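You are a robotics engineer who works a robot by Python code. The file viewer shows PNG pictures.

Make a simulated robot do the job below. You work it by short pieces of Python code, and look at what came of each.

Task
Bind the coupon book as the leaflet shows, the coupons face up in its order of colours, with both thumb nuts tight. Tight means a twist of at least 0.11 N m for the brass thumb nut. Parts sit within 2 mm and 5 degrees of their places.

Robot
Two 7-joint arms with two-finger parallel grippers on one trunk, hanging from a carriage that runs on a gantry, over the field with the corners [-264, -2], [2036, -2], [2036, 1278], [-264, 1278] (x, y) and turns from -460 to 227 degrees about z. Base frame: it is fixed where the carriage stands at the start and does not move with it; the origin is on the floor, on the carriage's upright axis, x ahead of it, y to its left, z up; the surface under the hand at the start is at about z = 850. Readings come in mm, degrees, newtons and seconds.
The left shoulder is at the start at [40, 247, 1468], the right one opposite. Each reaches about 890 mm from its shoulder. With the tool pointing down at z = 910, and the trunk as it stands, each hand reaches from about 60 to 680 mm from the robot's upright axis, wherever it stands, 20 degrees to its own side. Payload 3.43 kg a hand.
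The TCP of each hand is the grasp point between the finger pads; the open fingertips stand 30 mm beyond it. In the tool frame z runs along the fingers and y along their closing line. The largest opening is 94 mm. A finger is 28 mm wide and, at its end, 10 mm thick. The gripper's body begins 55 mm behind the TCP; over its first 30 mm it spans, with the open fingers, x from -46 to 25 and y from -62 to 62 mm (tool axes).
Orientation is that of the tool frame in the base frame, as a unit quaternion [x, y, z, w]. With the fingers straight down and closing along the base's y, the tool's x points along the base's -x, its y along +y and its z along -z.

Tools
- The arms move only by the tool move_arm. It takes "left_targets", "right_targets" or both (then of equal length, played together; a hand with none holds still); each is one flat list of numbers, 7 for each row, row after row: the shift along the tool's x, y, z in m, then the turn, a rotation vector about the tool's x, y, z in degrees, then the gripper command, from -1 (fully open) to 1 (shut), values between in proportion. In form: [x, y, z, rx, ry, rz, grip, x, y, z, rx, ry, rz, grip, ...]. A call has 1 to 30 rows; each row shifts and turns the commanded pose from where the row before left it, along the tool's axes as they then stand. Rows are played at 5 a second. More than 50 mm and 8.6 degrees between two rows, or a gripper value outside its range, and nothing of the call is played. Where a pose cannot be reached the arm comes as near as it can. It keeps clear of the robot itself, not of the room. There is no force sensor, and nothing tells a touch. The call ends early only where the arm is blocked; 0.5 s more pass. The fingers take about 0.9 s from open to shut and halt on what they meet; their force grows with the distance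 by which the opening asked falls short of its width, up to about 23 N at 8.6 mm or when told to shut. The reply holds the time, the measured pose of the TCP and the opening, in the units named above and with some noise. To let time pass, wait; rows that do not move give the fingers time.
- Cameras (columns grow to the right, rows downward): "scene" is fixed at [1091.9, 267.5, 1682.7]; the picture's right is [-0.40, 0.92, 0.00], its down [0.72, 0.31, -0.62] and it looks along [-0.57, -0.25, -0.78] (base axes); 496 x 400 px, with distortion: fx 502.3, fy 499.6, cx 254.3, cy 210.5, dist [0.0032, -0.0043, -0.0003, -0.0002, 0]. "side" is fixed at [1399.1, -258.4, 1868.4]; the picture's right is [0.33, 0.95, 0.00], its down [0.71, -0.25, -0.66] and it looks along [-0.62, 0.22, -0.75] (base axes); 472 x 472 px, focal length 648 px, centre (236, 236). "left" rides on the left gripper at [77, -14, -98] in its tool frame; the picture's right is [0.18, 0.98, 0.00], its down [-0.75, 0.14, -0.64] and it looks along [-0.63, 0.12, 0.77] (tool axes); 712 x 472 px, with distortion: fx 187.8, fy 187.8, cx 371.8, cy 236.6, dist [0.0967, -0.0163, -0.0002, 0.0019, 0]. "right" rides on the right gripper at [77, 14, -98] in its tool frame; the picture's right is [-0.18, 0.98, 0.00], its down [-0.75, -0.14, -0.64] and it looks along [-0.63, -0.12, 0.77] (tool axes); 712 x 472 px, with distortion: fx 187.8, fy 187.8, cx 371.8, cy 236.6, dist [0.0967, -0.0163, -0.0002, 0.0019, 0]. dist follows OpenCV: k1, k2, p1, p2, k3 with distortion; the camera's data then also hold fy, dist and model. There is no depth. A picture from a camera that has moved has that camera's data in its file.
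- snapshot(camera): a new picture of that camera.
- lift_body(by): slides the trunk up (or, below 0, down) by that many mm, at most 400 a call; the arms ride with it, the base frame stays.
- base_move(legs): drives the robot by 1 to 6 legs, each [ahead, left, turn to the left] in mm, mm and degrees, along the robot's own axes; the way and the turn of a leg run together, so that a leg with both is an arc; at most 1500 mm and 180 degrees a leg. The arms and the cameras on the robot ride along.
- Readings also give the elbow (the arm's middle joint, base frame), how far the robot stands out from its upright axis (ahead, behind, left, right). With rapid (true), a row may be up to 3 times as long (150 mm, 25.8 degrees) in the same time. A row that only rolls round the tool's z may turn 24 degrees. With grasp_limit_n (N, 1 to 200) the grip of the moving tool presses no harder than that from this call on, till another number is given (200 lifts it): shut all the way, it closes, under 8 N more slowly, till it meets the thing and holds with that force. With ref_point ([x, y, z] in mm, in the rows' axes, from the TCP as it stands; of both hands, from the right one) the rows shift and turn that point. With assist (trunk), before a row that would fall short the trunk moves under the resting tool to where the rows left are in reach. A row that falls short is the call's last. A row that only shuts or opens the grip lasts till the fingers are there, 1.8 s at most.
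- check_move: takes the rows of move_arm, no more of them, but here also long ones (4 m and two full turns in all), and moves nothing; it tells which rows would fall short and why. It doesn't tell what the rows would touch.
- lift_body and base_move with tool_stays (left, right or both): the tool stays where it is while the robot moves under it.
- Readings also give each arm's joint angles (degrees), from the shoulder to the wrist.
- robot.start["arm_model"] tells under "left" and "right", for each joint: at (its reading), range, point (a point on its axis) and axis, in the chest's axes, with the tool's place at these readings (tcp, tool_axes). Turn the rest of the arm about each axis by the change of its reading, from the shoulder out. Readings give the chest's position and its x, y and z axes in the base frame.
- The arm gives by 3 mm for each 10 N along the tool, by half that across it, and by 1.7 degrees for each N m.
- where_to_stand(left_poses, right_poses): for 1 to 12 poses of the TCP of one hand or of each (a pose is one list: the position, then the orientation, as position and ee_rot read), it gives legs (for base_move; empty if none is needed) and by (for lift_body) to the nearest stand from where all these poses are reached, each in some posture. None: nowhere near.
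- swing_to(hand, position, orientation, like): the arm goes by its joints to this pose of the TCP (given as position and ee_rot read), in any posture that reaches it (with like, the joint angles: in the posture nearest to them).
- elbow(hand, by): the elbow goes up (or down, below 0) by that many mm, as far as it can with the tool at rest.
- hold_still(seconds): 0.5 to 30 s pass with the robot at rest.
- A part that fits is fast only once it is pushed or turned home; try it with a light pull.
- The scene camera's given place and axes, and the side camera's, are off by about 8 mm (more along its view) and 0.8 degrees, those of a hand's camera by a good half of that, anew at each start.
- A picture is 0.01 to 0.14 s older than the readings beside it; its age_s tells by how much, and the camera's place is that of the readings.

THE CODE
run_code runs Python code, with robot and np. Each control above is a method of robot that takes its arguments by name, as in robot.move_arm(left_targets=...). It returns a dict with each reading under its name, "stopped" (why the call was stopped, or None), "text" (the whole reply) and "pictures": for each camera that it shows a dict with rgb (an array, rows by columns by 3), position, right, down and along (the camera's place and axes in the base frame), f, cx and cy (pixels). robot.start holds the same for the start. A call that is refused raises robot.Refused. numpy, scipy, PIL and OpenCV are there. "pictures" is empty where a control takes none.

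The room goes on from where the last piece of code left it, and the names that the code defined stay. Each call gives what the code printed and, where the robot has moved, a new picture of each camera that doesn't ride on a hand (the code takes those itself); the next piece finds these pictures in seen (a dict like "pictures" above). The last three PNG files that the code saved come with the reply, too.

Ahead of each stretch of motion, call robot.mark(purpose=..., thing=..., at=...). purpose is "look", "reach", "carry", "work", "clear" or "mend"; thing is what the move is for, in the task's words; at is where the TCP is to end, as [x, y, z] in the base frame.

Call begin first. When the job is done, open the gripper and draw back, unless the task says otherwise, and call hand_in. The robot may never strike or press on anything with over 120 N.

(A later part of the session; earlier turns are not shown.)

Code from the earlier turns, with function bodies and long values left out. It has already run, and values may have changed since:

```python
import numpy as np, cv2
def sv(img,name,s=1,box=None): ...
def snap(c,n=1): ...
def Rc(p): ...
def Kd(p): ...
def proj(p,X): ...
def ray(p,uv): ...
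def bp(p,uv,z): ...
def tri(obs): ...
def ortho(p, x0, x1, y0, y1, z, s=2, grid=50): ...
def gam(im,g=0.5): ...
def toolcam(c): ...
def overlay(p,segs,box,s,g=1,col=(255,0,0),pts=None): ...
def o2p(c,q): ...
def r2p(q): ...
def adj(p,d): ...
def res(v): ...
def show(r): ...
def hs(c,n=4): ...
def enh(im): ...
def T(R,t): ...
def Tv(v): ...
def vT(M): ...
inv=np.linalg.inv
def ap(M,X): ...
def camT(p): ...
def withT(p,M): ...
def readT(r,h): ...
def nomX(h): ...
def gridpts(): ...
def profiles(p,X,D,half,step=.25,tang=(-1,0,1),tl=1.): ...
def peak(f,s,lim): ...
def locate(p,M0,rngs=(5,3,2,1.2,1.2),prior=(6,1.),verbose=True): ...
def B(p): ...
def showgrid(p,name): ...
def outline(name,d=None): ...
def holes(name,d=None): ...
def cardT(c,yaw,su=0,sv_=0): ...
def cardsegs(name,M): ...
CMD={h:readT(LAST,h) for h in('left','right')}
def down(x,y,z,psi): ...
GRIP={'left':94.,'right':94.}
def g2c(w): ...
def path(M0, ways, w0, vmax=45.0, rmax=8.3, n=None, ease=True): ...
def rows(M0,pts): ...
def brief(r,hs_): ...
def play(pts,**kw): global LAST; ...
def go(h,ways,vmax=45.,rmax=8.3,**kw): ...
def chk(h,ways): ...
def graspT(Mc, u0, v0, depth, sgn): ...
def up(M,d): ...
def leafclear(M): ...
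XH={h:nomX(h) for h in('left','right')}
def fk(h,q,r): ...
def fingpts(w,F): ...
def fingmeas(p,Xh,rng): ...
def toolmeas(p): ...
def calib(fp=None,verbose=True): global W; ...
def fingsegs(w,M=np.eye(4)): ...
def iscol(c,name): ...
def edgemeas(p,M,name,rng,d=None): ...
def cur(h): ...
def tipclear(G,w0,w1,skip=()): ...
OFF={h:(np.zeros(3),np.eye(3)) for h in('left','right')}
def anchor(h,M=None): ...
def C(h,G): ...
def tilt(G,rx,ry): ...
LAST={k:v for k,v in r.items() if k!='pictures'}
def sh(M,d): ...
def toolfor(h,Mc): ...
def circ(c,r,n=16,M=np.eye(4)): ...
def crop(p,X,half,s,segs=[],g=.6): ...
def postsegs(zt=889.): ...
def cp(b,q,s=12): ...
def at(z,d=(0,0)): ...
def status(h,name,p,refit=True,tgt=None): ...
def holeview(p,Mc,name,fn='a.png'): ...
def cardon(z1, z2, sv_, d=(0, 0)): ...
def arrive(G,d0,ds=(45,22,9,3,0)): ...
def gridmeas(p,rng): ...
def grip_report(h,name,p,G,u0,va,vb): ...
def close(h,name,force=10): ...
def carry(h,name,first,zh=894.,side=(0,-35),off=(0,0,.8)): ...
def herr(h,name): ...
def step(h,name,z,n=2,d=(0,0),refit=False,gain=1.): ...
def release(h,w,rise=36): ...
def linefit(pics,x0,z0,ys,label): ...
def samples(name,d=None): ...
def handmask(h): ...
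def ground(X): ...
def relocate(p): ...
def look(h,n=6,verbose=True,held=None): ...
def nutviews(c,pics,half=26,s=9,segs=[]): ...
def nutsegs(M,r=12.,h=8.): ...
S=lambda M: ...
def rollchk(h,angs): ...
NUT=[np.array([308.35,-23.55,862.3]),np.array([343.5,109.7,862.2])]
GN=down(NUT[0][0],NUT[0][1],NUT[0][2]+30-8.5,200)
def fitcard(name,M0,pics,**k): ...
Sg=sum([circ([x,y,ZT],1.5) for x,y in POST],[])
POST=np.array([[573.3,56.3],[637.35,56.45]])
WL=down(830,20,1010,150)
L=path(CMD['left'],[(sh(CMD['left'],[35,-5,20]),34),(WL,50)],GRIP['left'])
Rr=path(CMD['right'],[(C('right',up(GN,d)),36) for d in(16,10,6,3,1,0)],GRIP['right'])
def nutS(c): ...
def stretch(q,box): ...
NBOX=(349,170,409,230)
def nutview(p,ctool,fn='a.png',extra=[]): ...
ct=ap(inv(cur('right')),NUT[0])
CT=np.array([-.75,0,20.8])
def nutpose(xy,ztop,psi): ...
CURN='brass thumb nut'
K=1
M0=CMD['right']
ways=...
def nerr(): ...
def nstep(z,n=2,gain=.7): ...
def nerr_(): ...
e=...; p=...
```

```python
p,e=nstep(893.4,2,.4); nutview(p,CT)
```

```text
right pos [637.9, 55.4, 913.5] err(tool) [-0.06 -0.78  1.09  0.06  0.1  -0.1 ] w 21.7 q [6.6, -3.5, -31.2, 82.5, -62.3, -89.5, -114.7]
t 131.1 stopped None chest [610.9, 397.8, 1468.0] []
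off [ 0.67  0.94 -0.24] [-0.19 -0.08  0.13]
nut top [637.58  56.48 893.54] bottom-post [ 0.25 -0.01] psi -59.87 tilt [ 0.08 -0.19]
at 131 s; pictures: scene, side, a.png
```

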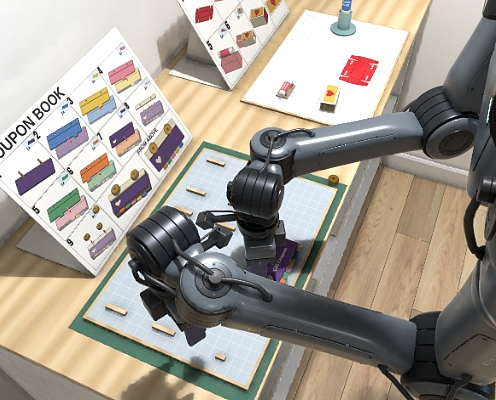

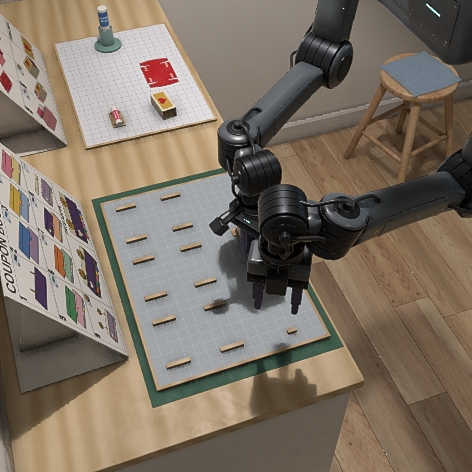

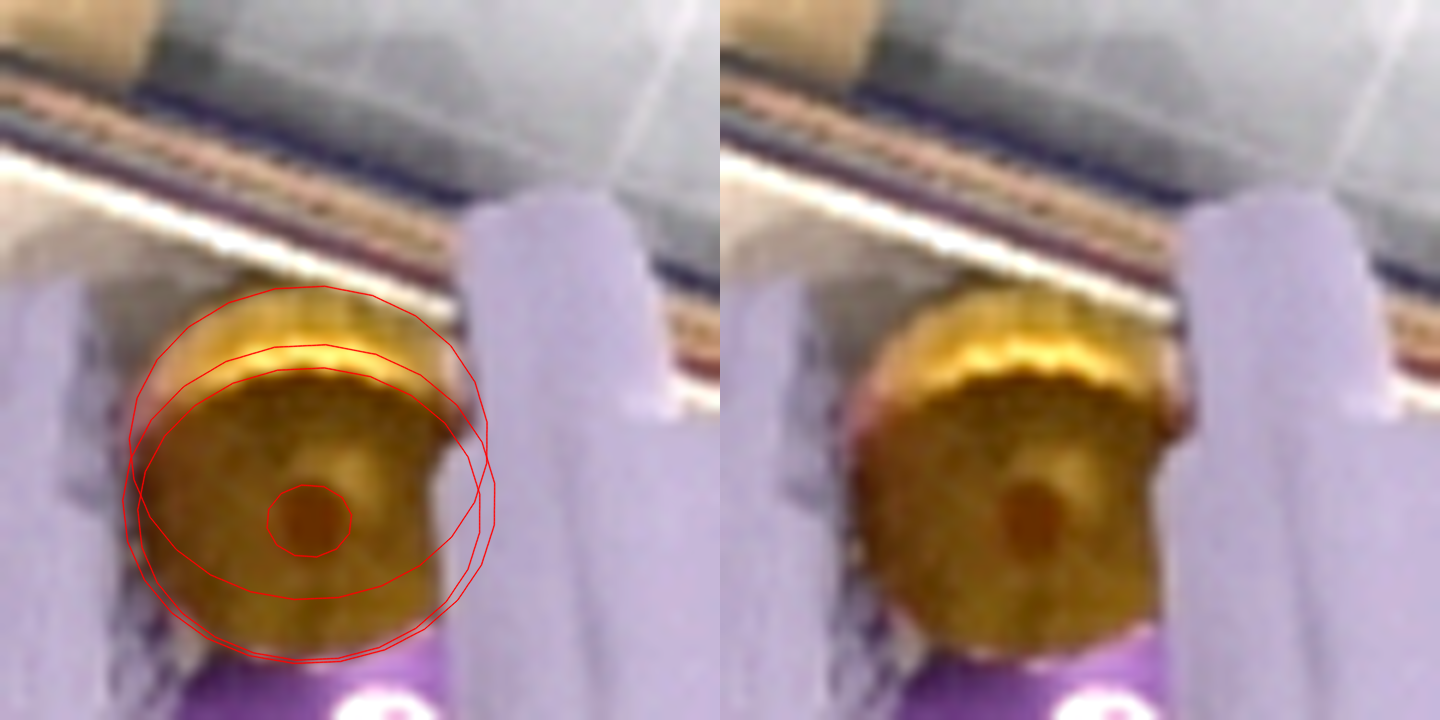

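```python
p,e=nstep(891.0,2,.3); nutview(p,CT)
```

```text
right pos [638.0, 55.4, 913.1] err(tool) [ 0.03 -0.93 -1.06 -0.04  0.16 -0.25] w 21.7 q [6.7, -3.4, -31.3, 82.3, -62.2, -89.4, -114.7]
t 131.6 stopped None chest [610.8, 397.8, 1468.2] []
off [0.77 0.92 1.88] [-0.2  -0.06  0.18]
nut top [637.6   56.46 893.12] bottom-post [ 0.26 -0.03] psi -59.82 tilt [ 0.06 -0.2 ]
at 132 s; pictures: scene, side, a.png
```

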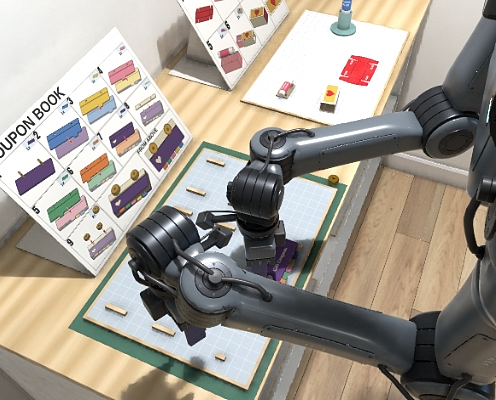

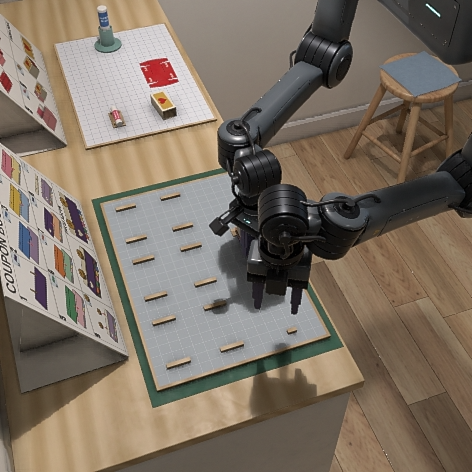

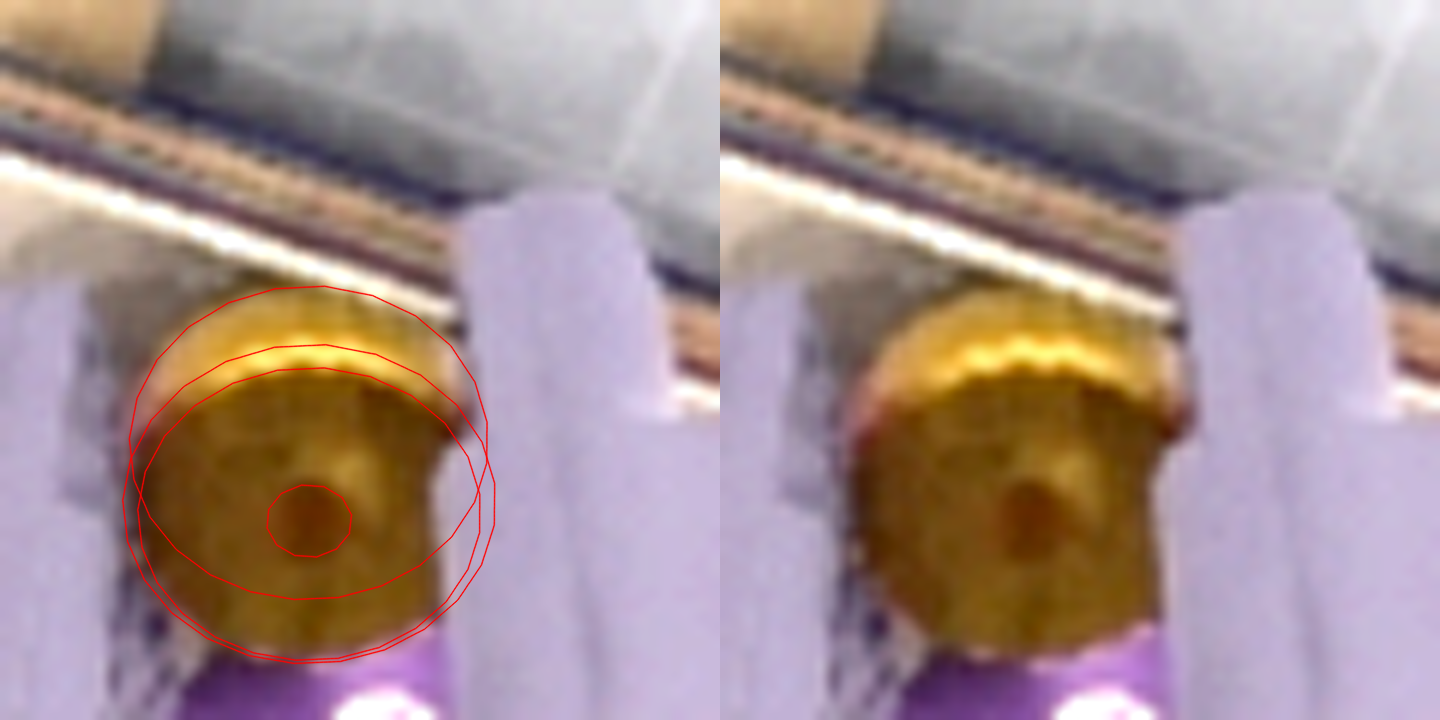

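```python
def turnpts(M,deg,dz=0.,per=15.,dxy=(0,0),w=0):
    n=int(np.ceil(abs(deg)/per)); A=T(np.eye(3),CT*[1,1,0]); out=[]
    for i in range(1,n+1):
        N=M@A@Tv([0,0,0,0,0,deg*i/n])@inv(A); out.append((sh(N,np.r_[np.array(dxy)*min(1,i/2),dz*i/n]),w))
    return out
chk('right',turnpts(CMD['right'],375,0,25))
robot.mark(purpose='work',thing=CURN,at=nutpose(POST[K],890,0)[:3,3].tolist())
pts=turnpts(sh(CMD['right'],[0,0,.7]),90,-.3)
try: r=play({'right':pts})
except robot.Refused as ex: print(ex); r=play({'right':turnpts(sh(CMD['right'],[0,0,.7]),90,-.3,8.3)})
p=look('right',held='nut'); nerr(); nutview(p,CT); sv(overlay(B(p),Sg,(240,60,520,280),4,.8),'c.png')
```

```text
every row is in reach
right pos [637.5, 55.7, 914.0] err(tool) [-1.39 -0.27 -1.56 -0.14  0.08 -0.13] w 21.7 q [1.3, -1.3, -36.5, 88.8, -21.1, -90.8, -60.8]
t 133.2 stopped None chest [610.9, 397.8, 1468.0] []
n 570 med px 0.073 shift [ 0.47 -0.98 -0.54] [ 0.14  0.39 -0.1 ] sd [0.05 0.06 0.05 0.02 0.01 0.01]
off [0.72 0.67 1.15] [-0.02  0.15  0.51]
nut top [637.47  56.27 892.8 ] bottom-post [ 0.09 -0.18] psi -149.49 tilt [-0.15 -0.02]
at 133 s; pictures: scene, side, a.png, c.png
```

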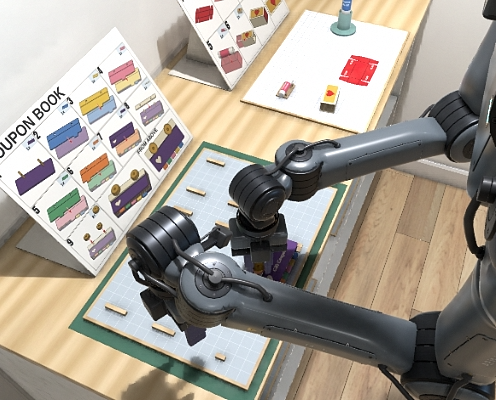

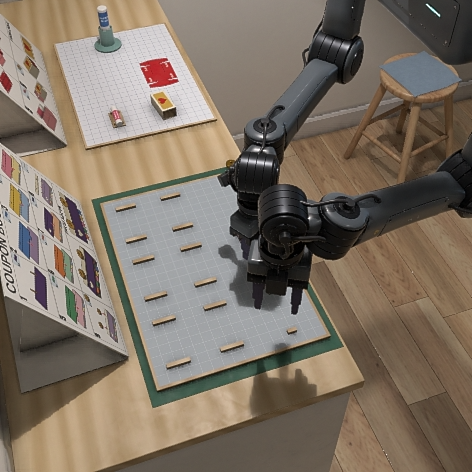

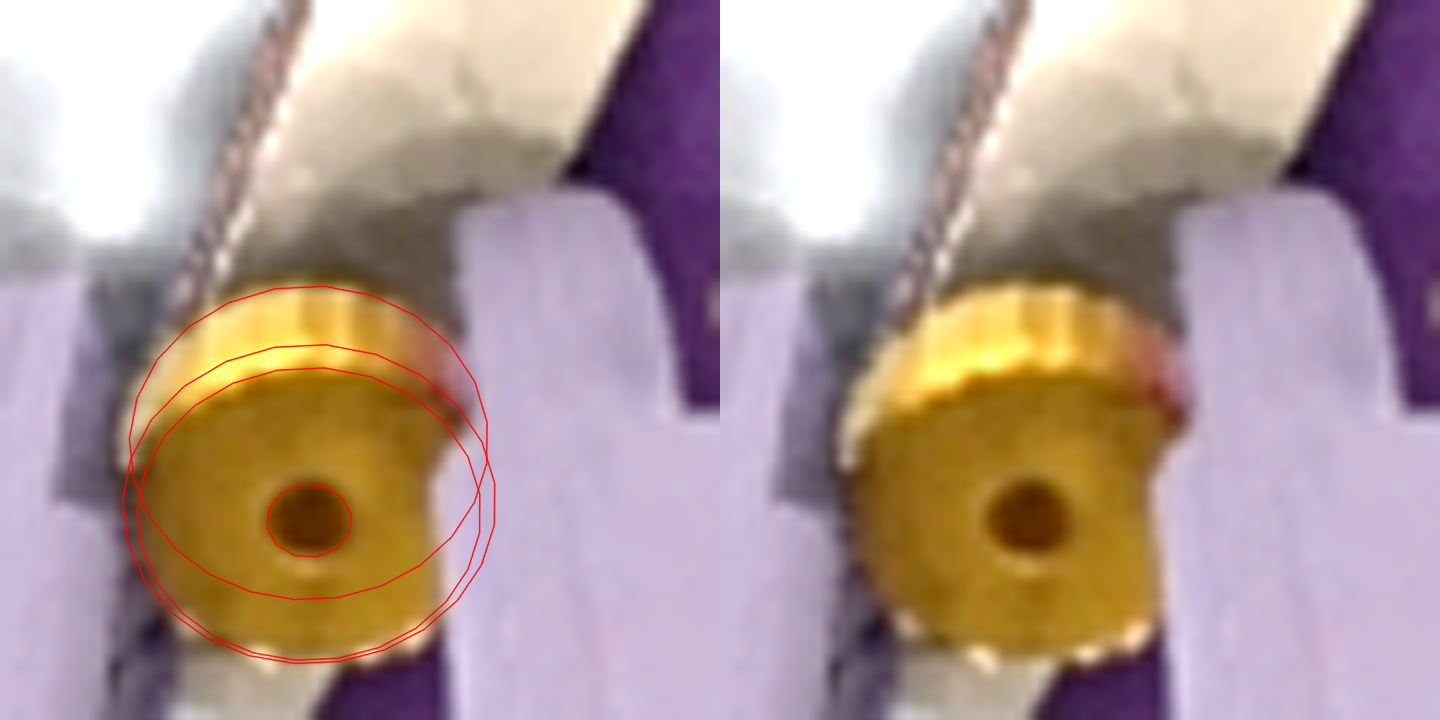

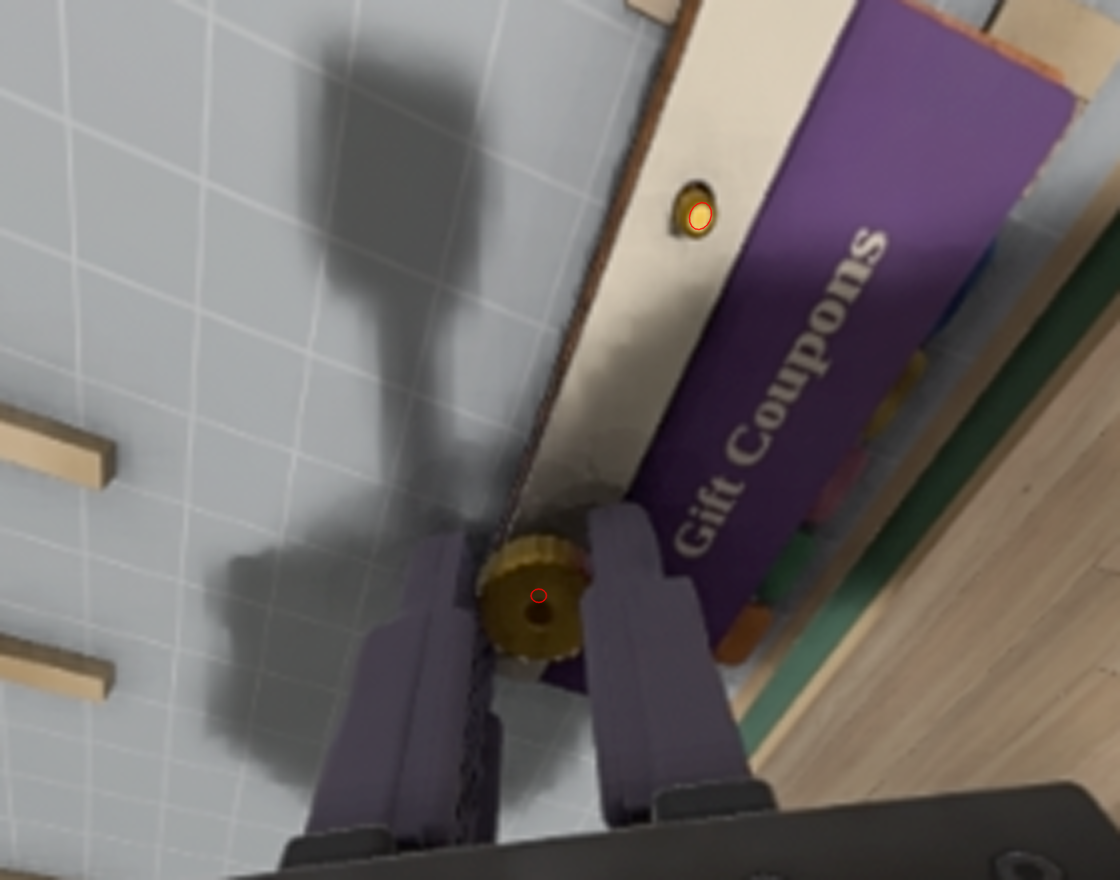

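```python
import inspect
print(CMD['right'],GRIP,OFF['right'],CT,K,POST)
print(cur('right'))
```

```text
[[ -0.87  -0.5    0.   636.16]
 [ -0.5    0.87   0.    55.24]
 [  0.     0.    -1.   912.44]
 [  0.     0.     0.     1.  ]] {'left': 50.0, 'right': 0} (array([0.72, 0.67, 1.15]), array([[ 1.  , -0.01,  0.  ],
       [ 0.01,  1.  ,  0.  ],
       [-0.  , -0.  ,  1.  ]])) [-0.75  0.   20.8 ] 1 [[573.3   56.3 ]
 [637.35  56.45]]
[[ -0.86  -0.51  -0.   636.88]
 [ -0.51   0.86  -0.    55.9 ]
 [  0.     0.    -1.   913.6 ]
 [  0.     0.     0.     1.  ]]
at 133 s; pictures: none, as the robot has not moved
```

```python
p=look('right',held='nut',verbose=False); nerr()
sv(p['rgb'],'a.png',2,(150,60,600,400))
s=snap('side',4); sv(s['rgb'],'b.png',2,(0,0,472,472))
print(LAST['text'])
```

```text
off [0.72 0.66 1.16] [-0.02  0.15  0.51]
nut top [637.47  56.27 892.8 ] bottom-post [ 0.09 -0.18] psi -149.49 tilt [-0.15 -0.02]
time: 133.2
left_position: [829.5, 20.4, 1012.1]
left_ee_rot: [0.256, 0.967, 0.0, -0.002]
left_grip_width: 49.8
left_joint angles: [-5.8, -9.7, 5.9, 112.6, -29.7, -108.1, 80.0]
left_elbow: [806.8, 366.4, 1132.4]
right_position: [637.5, 55.7, 914.0]
right_ee_rot: [-0.26, 0.966, 0.001, -0.001]
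right_grip_width: 21.7
right_joint angles: [1.3, -1.3, -36.5, 88.8, -21.1, -90.8, -60.8]
right_elbow: [394.6, 316.6, 1130.4]
right joints allow a turn about the tool's z of: [190.0, -170.0]
trunk travel left (down, up): [-781.0, 0.0]
robot x, y, heading: [610.4, 397.9, -87.9]
stands out: [438.0, 94.0, 312.0, 314.0]
chest position: [610.9, 397.8, 1468.0]
chest axes: [[0.0315, -0.9995, 0.0], [0.9995, 0.0315, 0.0], [0.0, 0.0, 1.0]]
at 133 s; pictures: a.png, b.png
```

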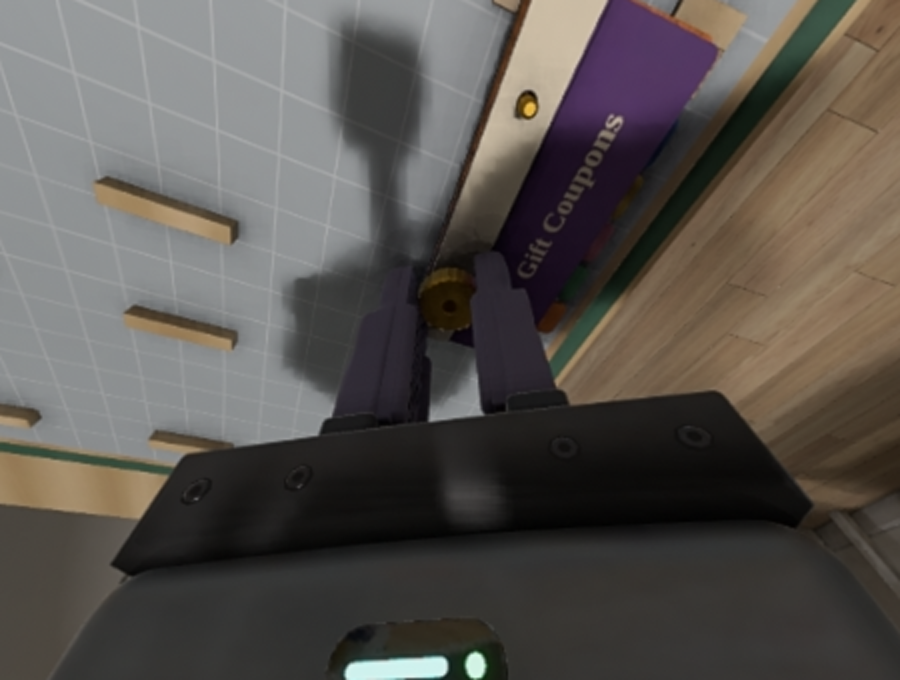

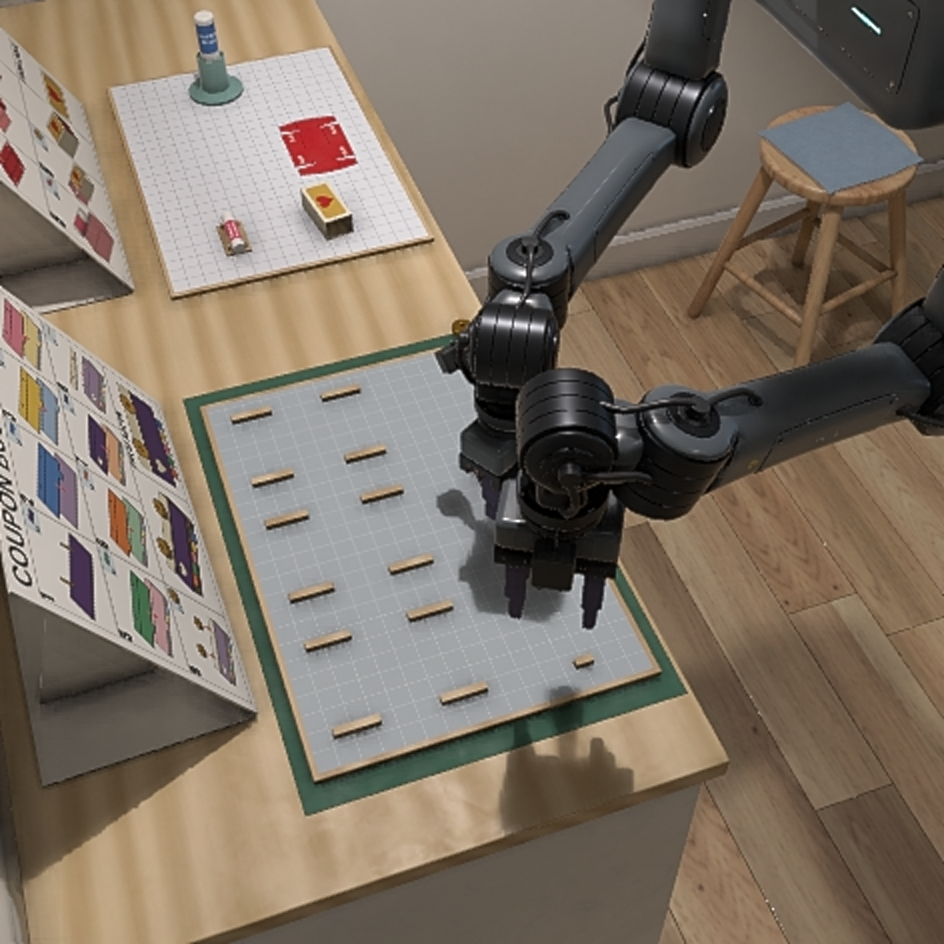

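```python
robot.mark(purpose='work',thing='brass thumb nut',at=[637.3,56.4,913])
r=play({'right':turnpts(CMD['right'],180,-.6,per=20)})
p=look('right',held='nut',verbose=False); nerr()
sv(p['rgb'],'a.png',2,(150,60,600,400)); nutview(p,CT,'b.png')
print(LAST['text'])
```

```text
right pos [638.4, 57.7, 912.5] err(tool) [ 1.67 -1.01 -0.66 -0.38 -0.34 -0.02] w 21.7 q [4.6, -7.0, -50.5, 81.1, 66.8, -88.6, 45.9]
t 135.3 stopped None chest [610.8, 397.7, 1468.3] []
off [0.87 1.09 1.22] [-0.33  0.23  0.24]
nut top [637.6   56.57 892.27] bottom-post [0.2  0.06] psi 30.24 tilt [-0.23 -0.33]
time: 135.3
left_position: [829.5, 20.2, 1012.1]
left_ee_rot: [0.256, 0.967, 0.0, -0.002]
left_grip_width: 49.8
left_joint angles: [-5.8, -9.6, 5.9, 112.5, -29.7, -108.1, 80.1]
left_elbow: [806.8, 366.4, 1132.4]
right_position: [638.4, 57.7, 912.5]
right_ee_rot: [0.966, 0.259, -0.002, 0.004]
right_grip_width: 21.7
right_joint angles: [4.6, -7.0, -50.5, 81.1, 66.8, -88.6, 45.9]
right_elbow: [432.0, 303.5, 1137.6]
right joints allow a turn about the tool's z of: [0.0, -350.0]
trunk travel left (down, up): [-781.0, 0.0]
robot x, y, heading: [610.3, 397.9, -87.9]
stands out: [438.0, 94.0, 312.0, 310.0]
chest position: [610.8, 397.7, 1468.3]
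chest axes: [[0.0314, -0.9995, 0.0002], [0.9995, 0.0314, -0.0001], [0.0001, 0.0002, 1.0]]
at 135 s; pictures: scene, side, a.png, b.png
```

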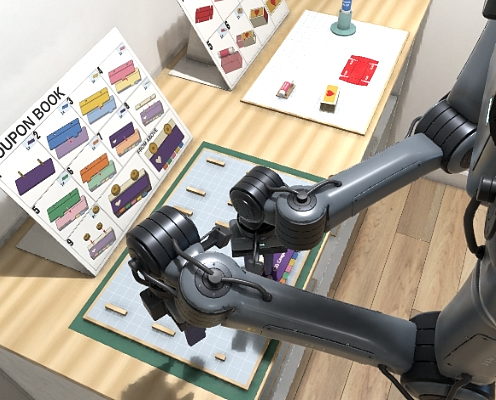

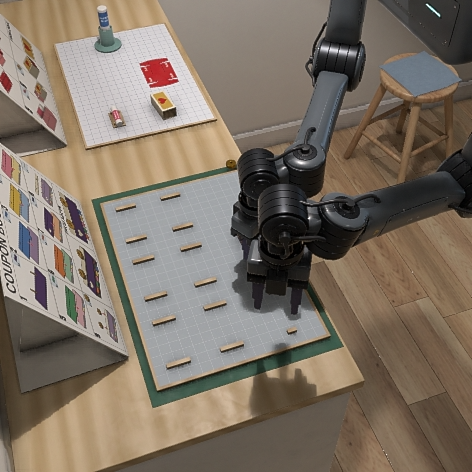

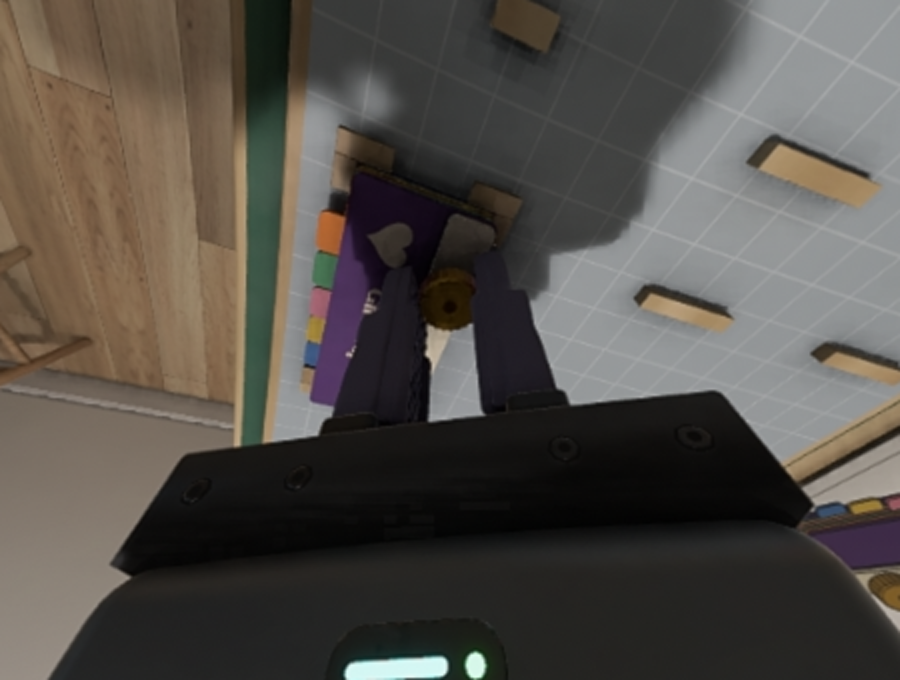

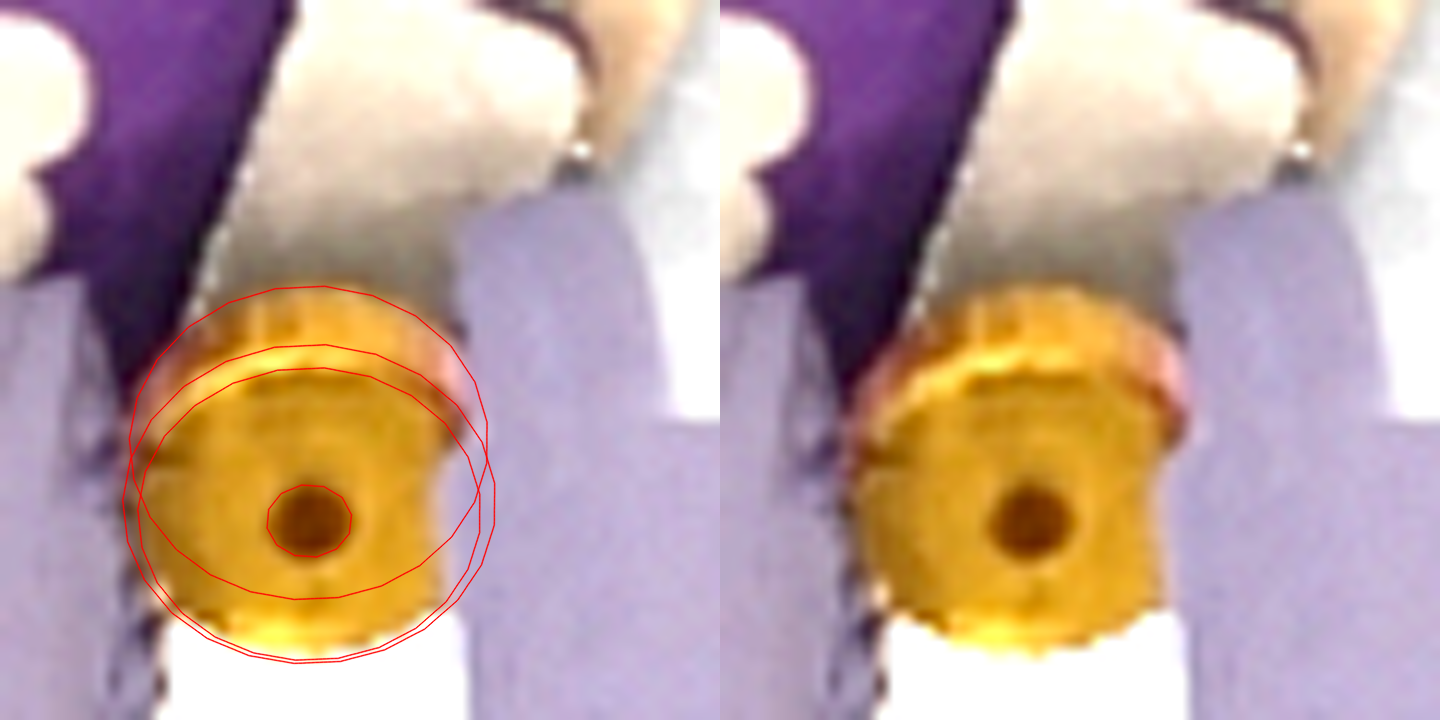

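```python
def chkpts(pts):
    r=robot.check_move(right_targets=rows(CMD['right'],pts)); return r['text']
print(chkpts(turnpts(CMD['right'],140,-.4,per=20)))
print(chkpts(turnpts(CMD['right'],-360,0,per=20)))
print(robot.start['arm_model']['right'])
```

```text
right hand would fall short: row 7 (row 7: the arm would meet the robot's body; short by 1.0 mm and 9.0 degrees; another posture of the arm reaches the last pose; with assist the robot looks for a place from which the rows are in reach)
every row is in reach
{'at': [-14.0, 2.35, -9.41, 118.36, -0.13, -104.17, 9.84], 'range': [[-66.0, 170.0], [-23.0, 147.0], [-147.0, 147.0], [2.0, 144.0], [-84.0, 84.0], [-115.0, 115.0], [-172.0, 172.0]], 'point': [[40.0, -173.2, 0.0], [40.0, -246.2, 0.0], [15.4, -250.4, -98.5], [-12.0, -255.0, -336.1], [266.1, -207.5, -297.1], [340.7, -194.5, -278.0], [340.7, -194.5, -333.0]], 'axis': [[0.0, -1.0, 0.0], [-0.9703, 0.0, 0.2418], [-0.2416, -0.0411, -0.9695], [0.1685, -0.9857, -0.0002], [0.2413, 0.0415, -0.9696], [0.1707, -0.9853, 0.0003], [0.0001, -0.0003, -1.0]], 'slides': [False, False, False, False, False, False, False], 'tcp': [340.8, -194.6, -468.0], 'tool_axes': [[-1.0, 0.0001, -0.0001], [0.0001, 1.0, -0.0003], [0.0001, -0.0003, -1.0]]}
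at 135 s; pictures: scene, side
```

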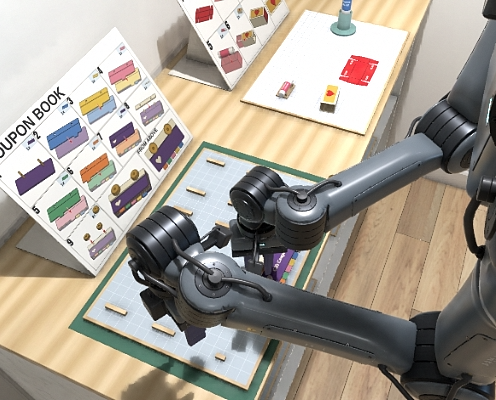

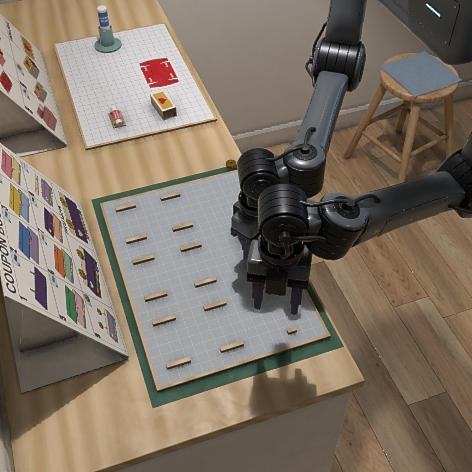

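```python
robot.mark(purpose='work',thing='brass thumb nut',at=[637.3,56.4,912.5])
a=turnpts(CMD['right'],105,-.3,per=21)
r=play({'right':a})
p=look('right',held='nut',verbose=False); nerr()
M=CMD['right']
b=[(sh(M,[0,0,.8]),36)]+turnpts(sh(M,[0,0,.8]),-405,0,per=22.5,w=36)
print(chkpts(b))
sv(p['rgb'],'a.png',2,(150,60,600,400)); nutview(p,CT,'b.png')
```

```text
right pos [637.9, 57.0, 912.2] err(tool) [-1.81 -1.41 -0.66 -0.11  0.23  0.05] w 21.7 q [4.7, -8.6, -49.4, 79.7, 71.6, -87.6, 145.3]
t 136.6 stopped None chest [610.8, 397.6, 1467.8] []
off [0.8  0.86 0.8 ] [-0.3   0.09 -0.09]
nut top [637.57  56.36 891.54] bottom-post [ 0.21 -0.15] psi -75.09 tilt [-0.09 -0.3 ]
every row is in reach
at 137 s; pictures: scene, side, a.png, b.png
```

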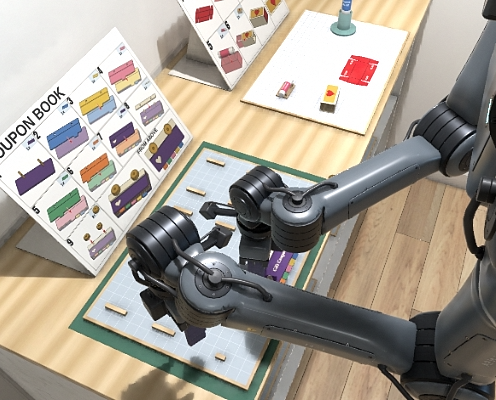

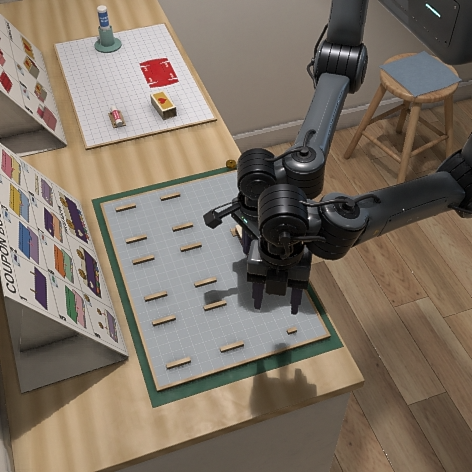

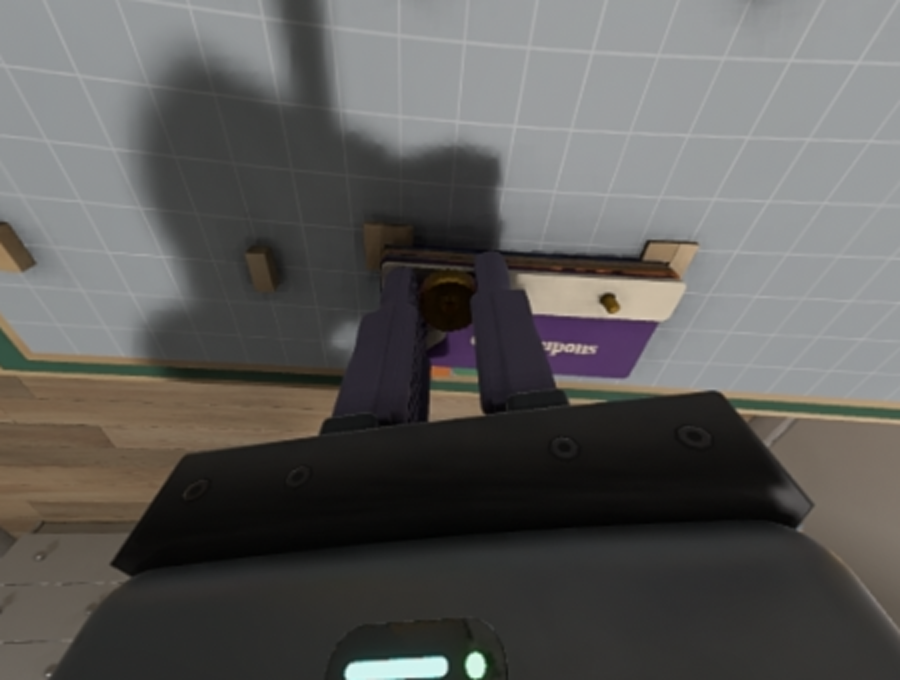

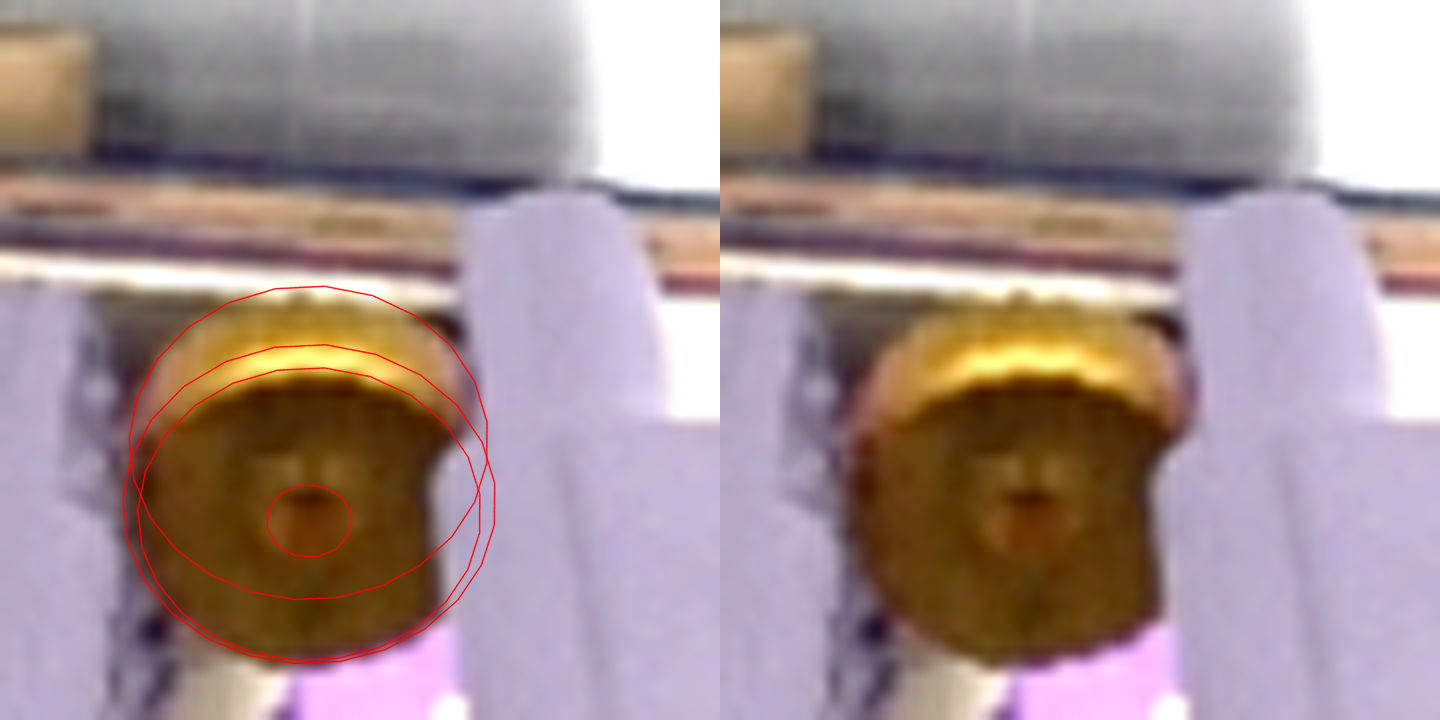

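```python
robot.mark(purpose='reach',thing='brass thumb nut',at=[637.3,56.4,912.5])
r=play({'right':b})
p=look('right',held='nut',verbose=False); nerr()
ct=ap(inv(cur('right')),np.r_[POST[K],892.]); print(ct)
sv(p['rgb'],'a.png',2,(150,60,600,400)); nutview(p,ct,'b.png')
```

```text
right pos [638.6, 57.0, 911.5] err(tool) [ 0.11 -2.1   0.84 -0.08  0.14 -0.2 ] w 35.6 q [9.2, -3.2, -32.5, 79.9, -70.3, -87.7, -135.5]
t 141.3 stopped None chest [610.9, 397.8, 1467.8] []
off [ 0.88  1.19 -0.64] [-0.19  0.01  0.17]
nut top [637.68  56.73 890.9 ] bottom-post [0.33 0.24] psi -29.83 tilt [-0.01 -0.19]
[-0.9   0.41 19.7 ]
at 141 s; pictures: scene, side, a.png, b.png
```

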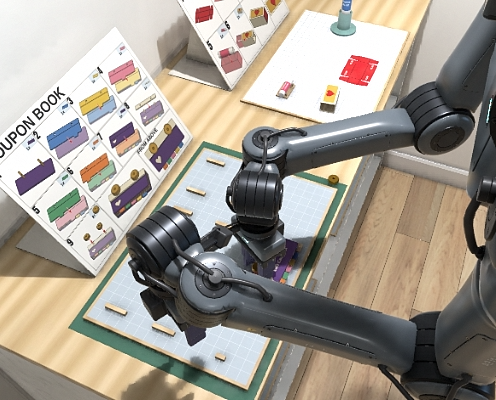

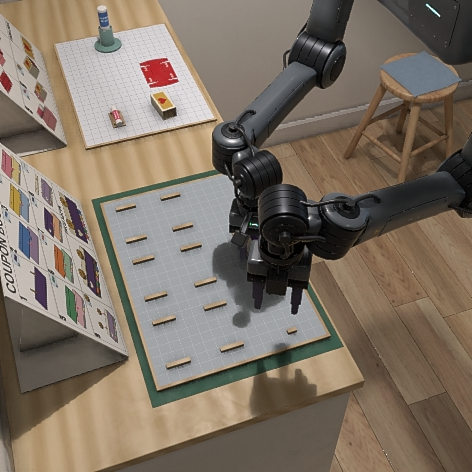

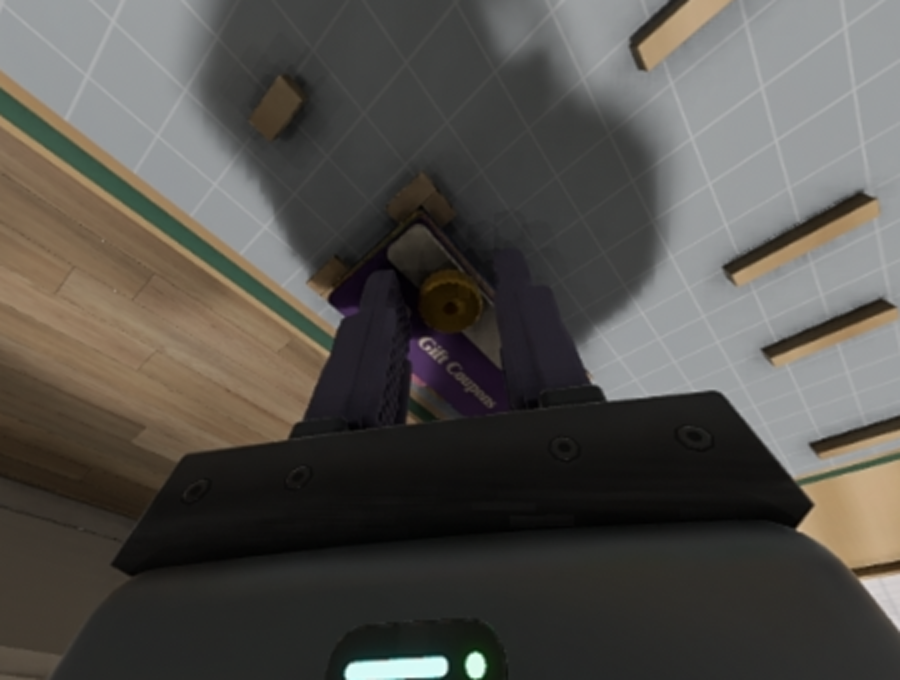

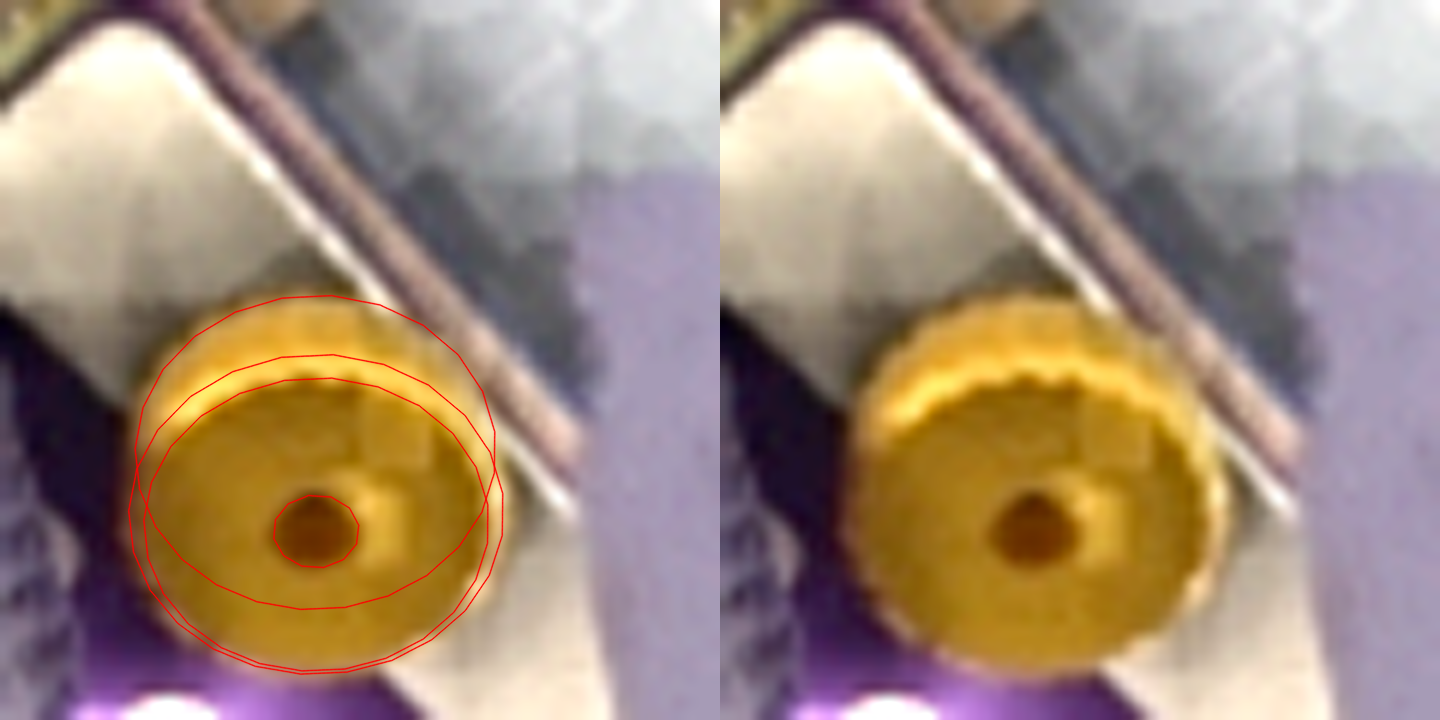

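```python
CT=np.array([-.9,0,19.7])
robot.mark(purpose='work',thing='brass thumb nut',at=[637.3,56.4,910.8])
M=sh(CMD['right'],[-.2,-.3,0])
r=play({'right':[(CMD['right'],0)]+turnpts(CMD['right'],405,-1.3,per=20.25,dxy=(-.2,-.3))},grasp_limit_n=12)
p=look('right',held='nut',verbose=False); nerr()
ct=ap(inv(cur('right')),np.r_[POST[K],890.9]); print(ct)
sv(p['rgb'],'a.png',2,(150,60,600,400)); nutview(p,ct,'b.png')
```

```text
right pos [637.7, 55.1, 909.9] err(tool) [-0.31 -1.11  1.14 -0.18  0.14  0.37] w 21.9 q [4.3, -8.6, -48.7, 79.8, 69.0, -87.3, 147.4]
t 147.1 stopped None chest [610.7, 397.7, 1468.1] []
off [ 1.04  1.01 -0.64] [-0.3   0.18 -0.25]
nut top [637.46  56.29 890.7 ] bottom-post [ 0.07 -0.22] psi -75.25 tilt [-0.19 -0.3 ]
[-1.08  0.07 19.5 ]
at 147 s; pictures: scene, side, a.png, b.png
```

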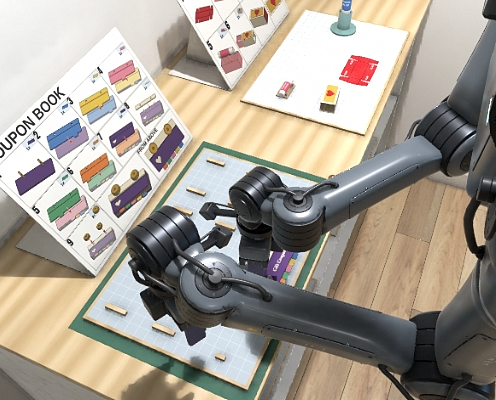

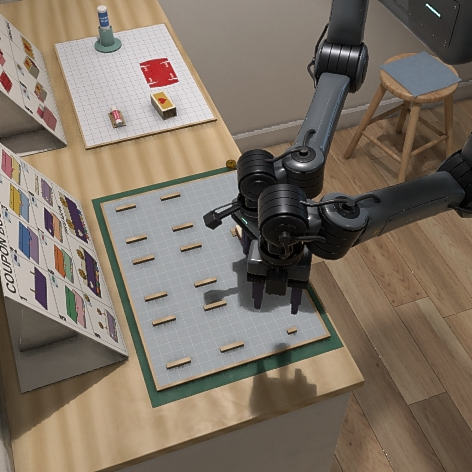

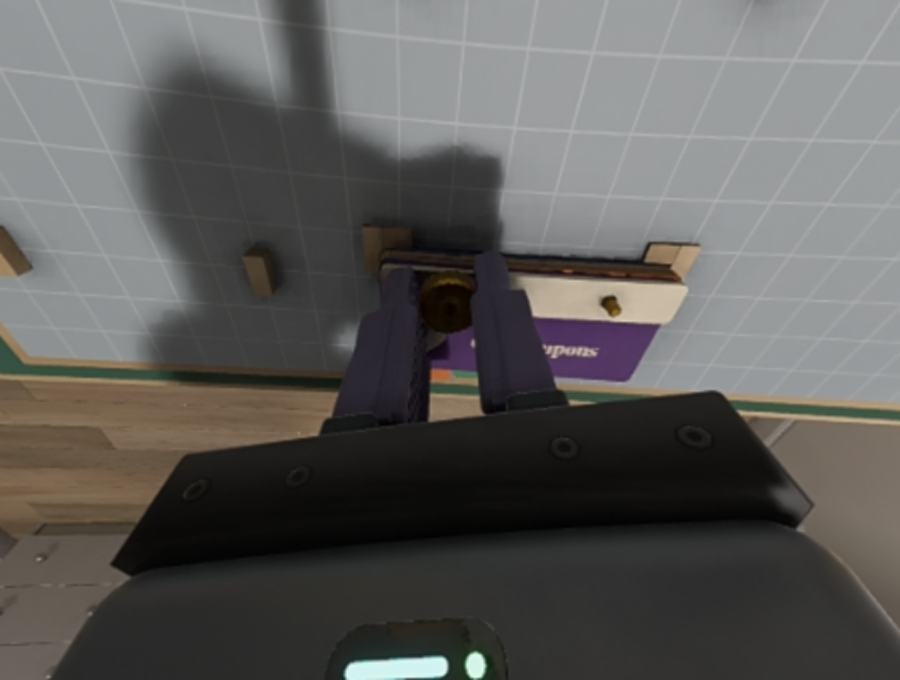

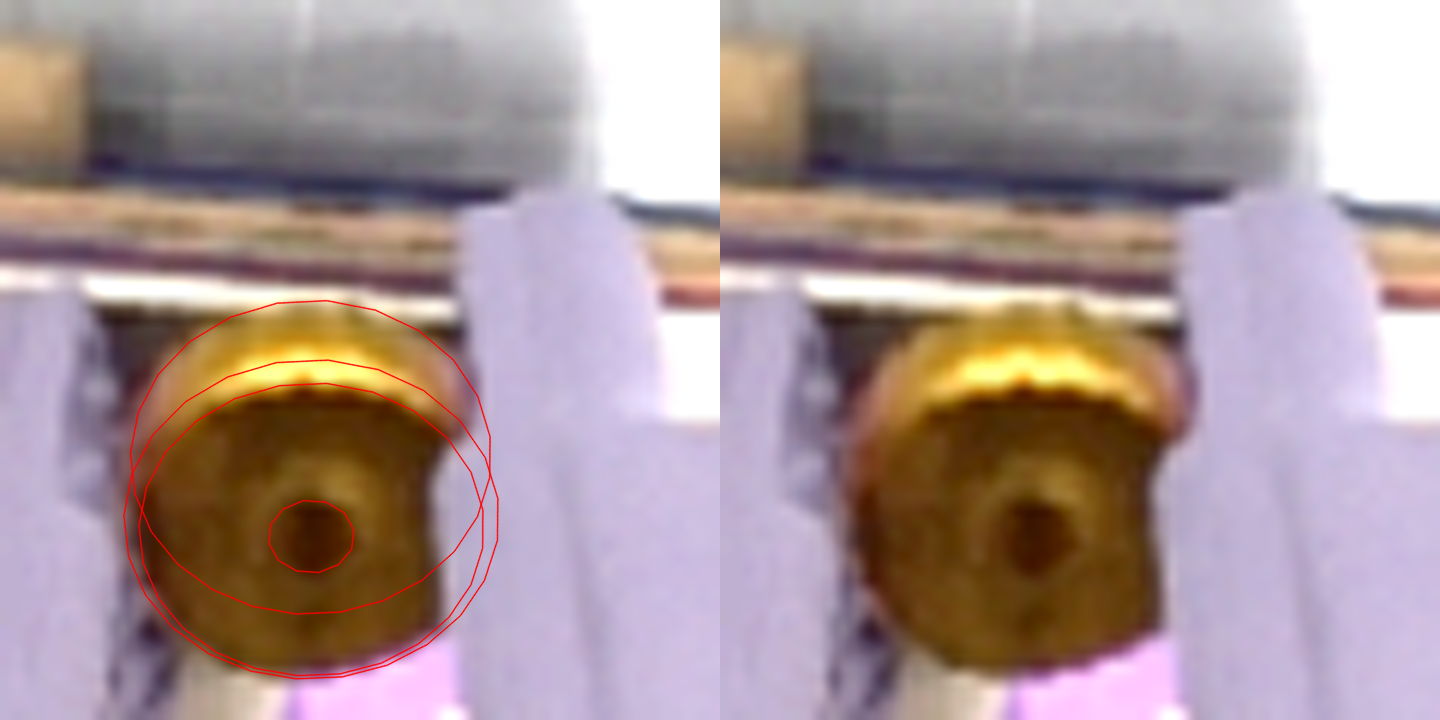

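```python
CT=np.array([-1.,0,19.6])
robot.mark(purpose='reach',thing='brass thumb nut',at=[637.3,56.4,911.3])
M=sh(CMD['right'],[0,0,.9])
b=[(M,36)]+turnpts(M,-427.5,0,per=22.5,w=36)
t=chkpts(b); print(t)
if t.startswith('every'):
    r=play({'right':b})
    p=look('right',held='nut',verbose=False); nerr()
    ct=ap(inv(cur('right')),np.r_[POST[K],890.8]); print(ct)
    sv(p['rgb'],'a.png',2,(150,60,600,400)); nutview(p,ct,'b.png')
```

```text
every row is in reach
right pos [637.9, 57.7, 908.5] err(tool) [ 0.14 -2.39  3.44 -0.11  0.01 -0.5 ] w 35.7 q [11.8, -2.4, -34.8, 77.9, -76.1, -85.2, -150.5]
t 152.0 stopped None chest [610.8, 397.9, 1468.3] []
off [ 0.44  1.79 -1.8 ] [-0.14  0.04  0.5 ]
nut top [636.88  57.22 890.54] bottom-post [-0.48  0.74] psi -7.0 tilt [-0.04 -0.14]
[-0.44  0.71 19.35]
at 152 s; pictures: scene, side, a.png, b.png
```

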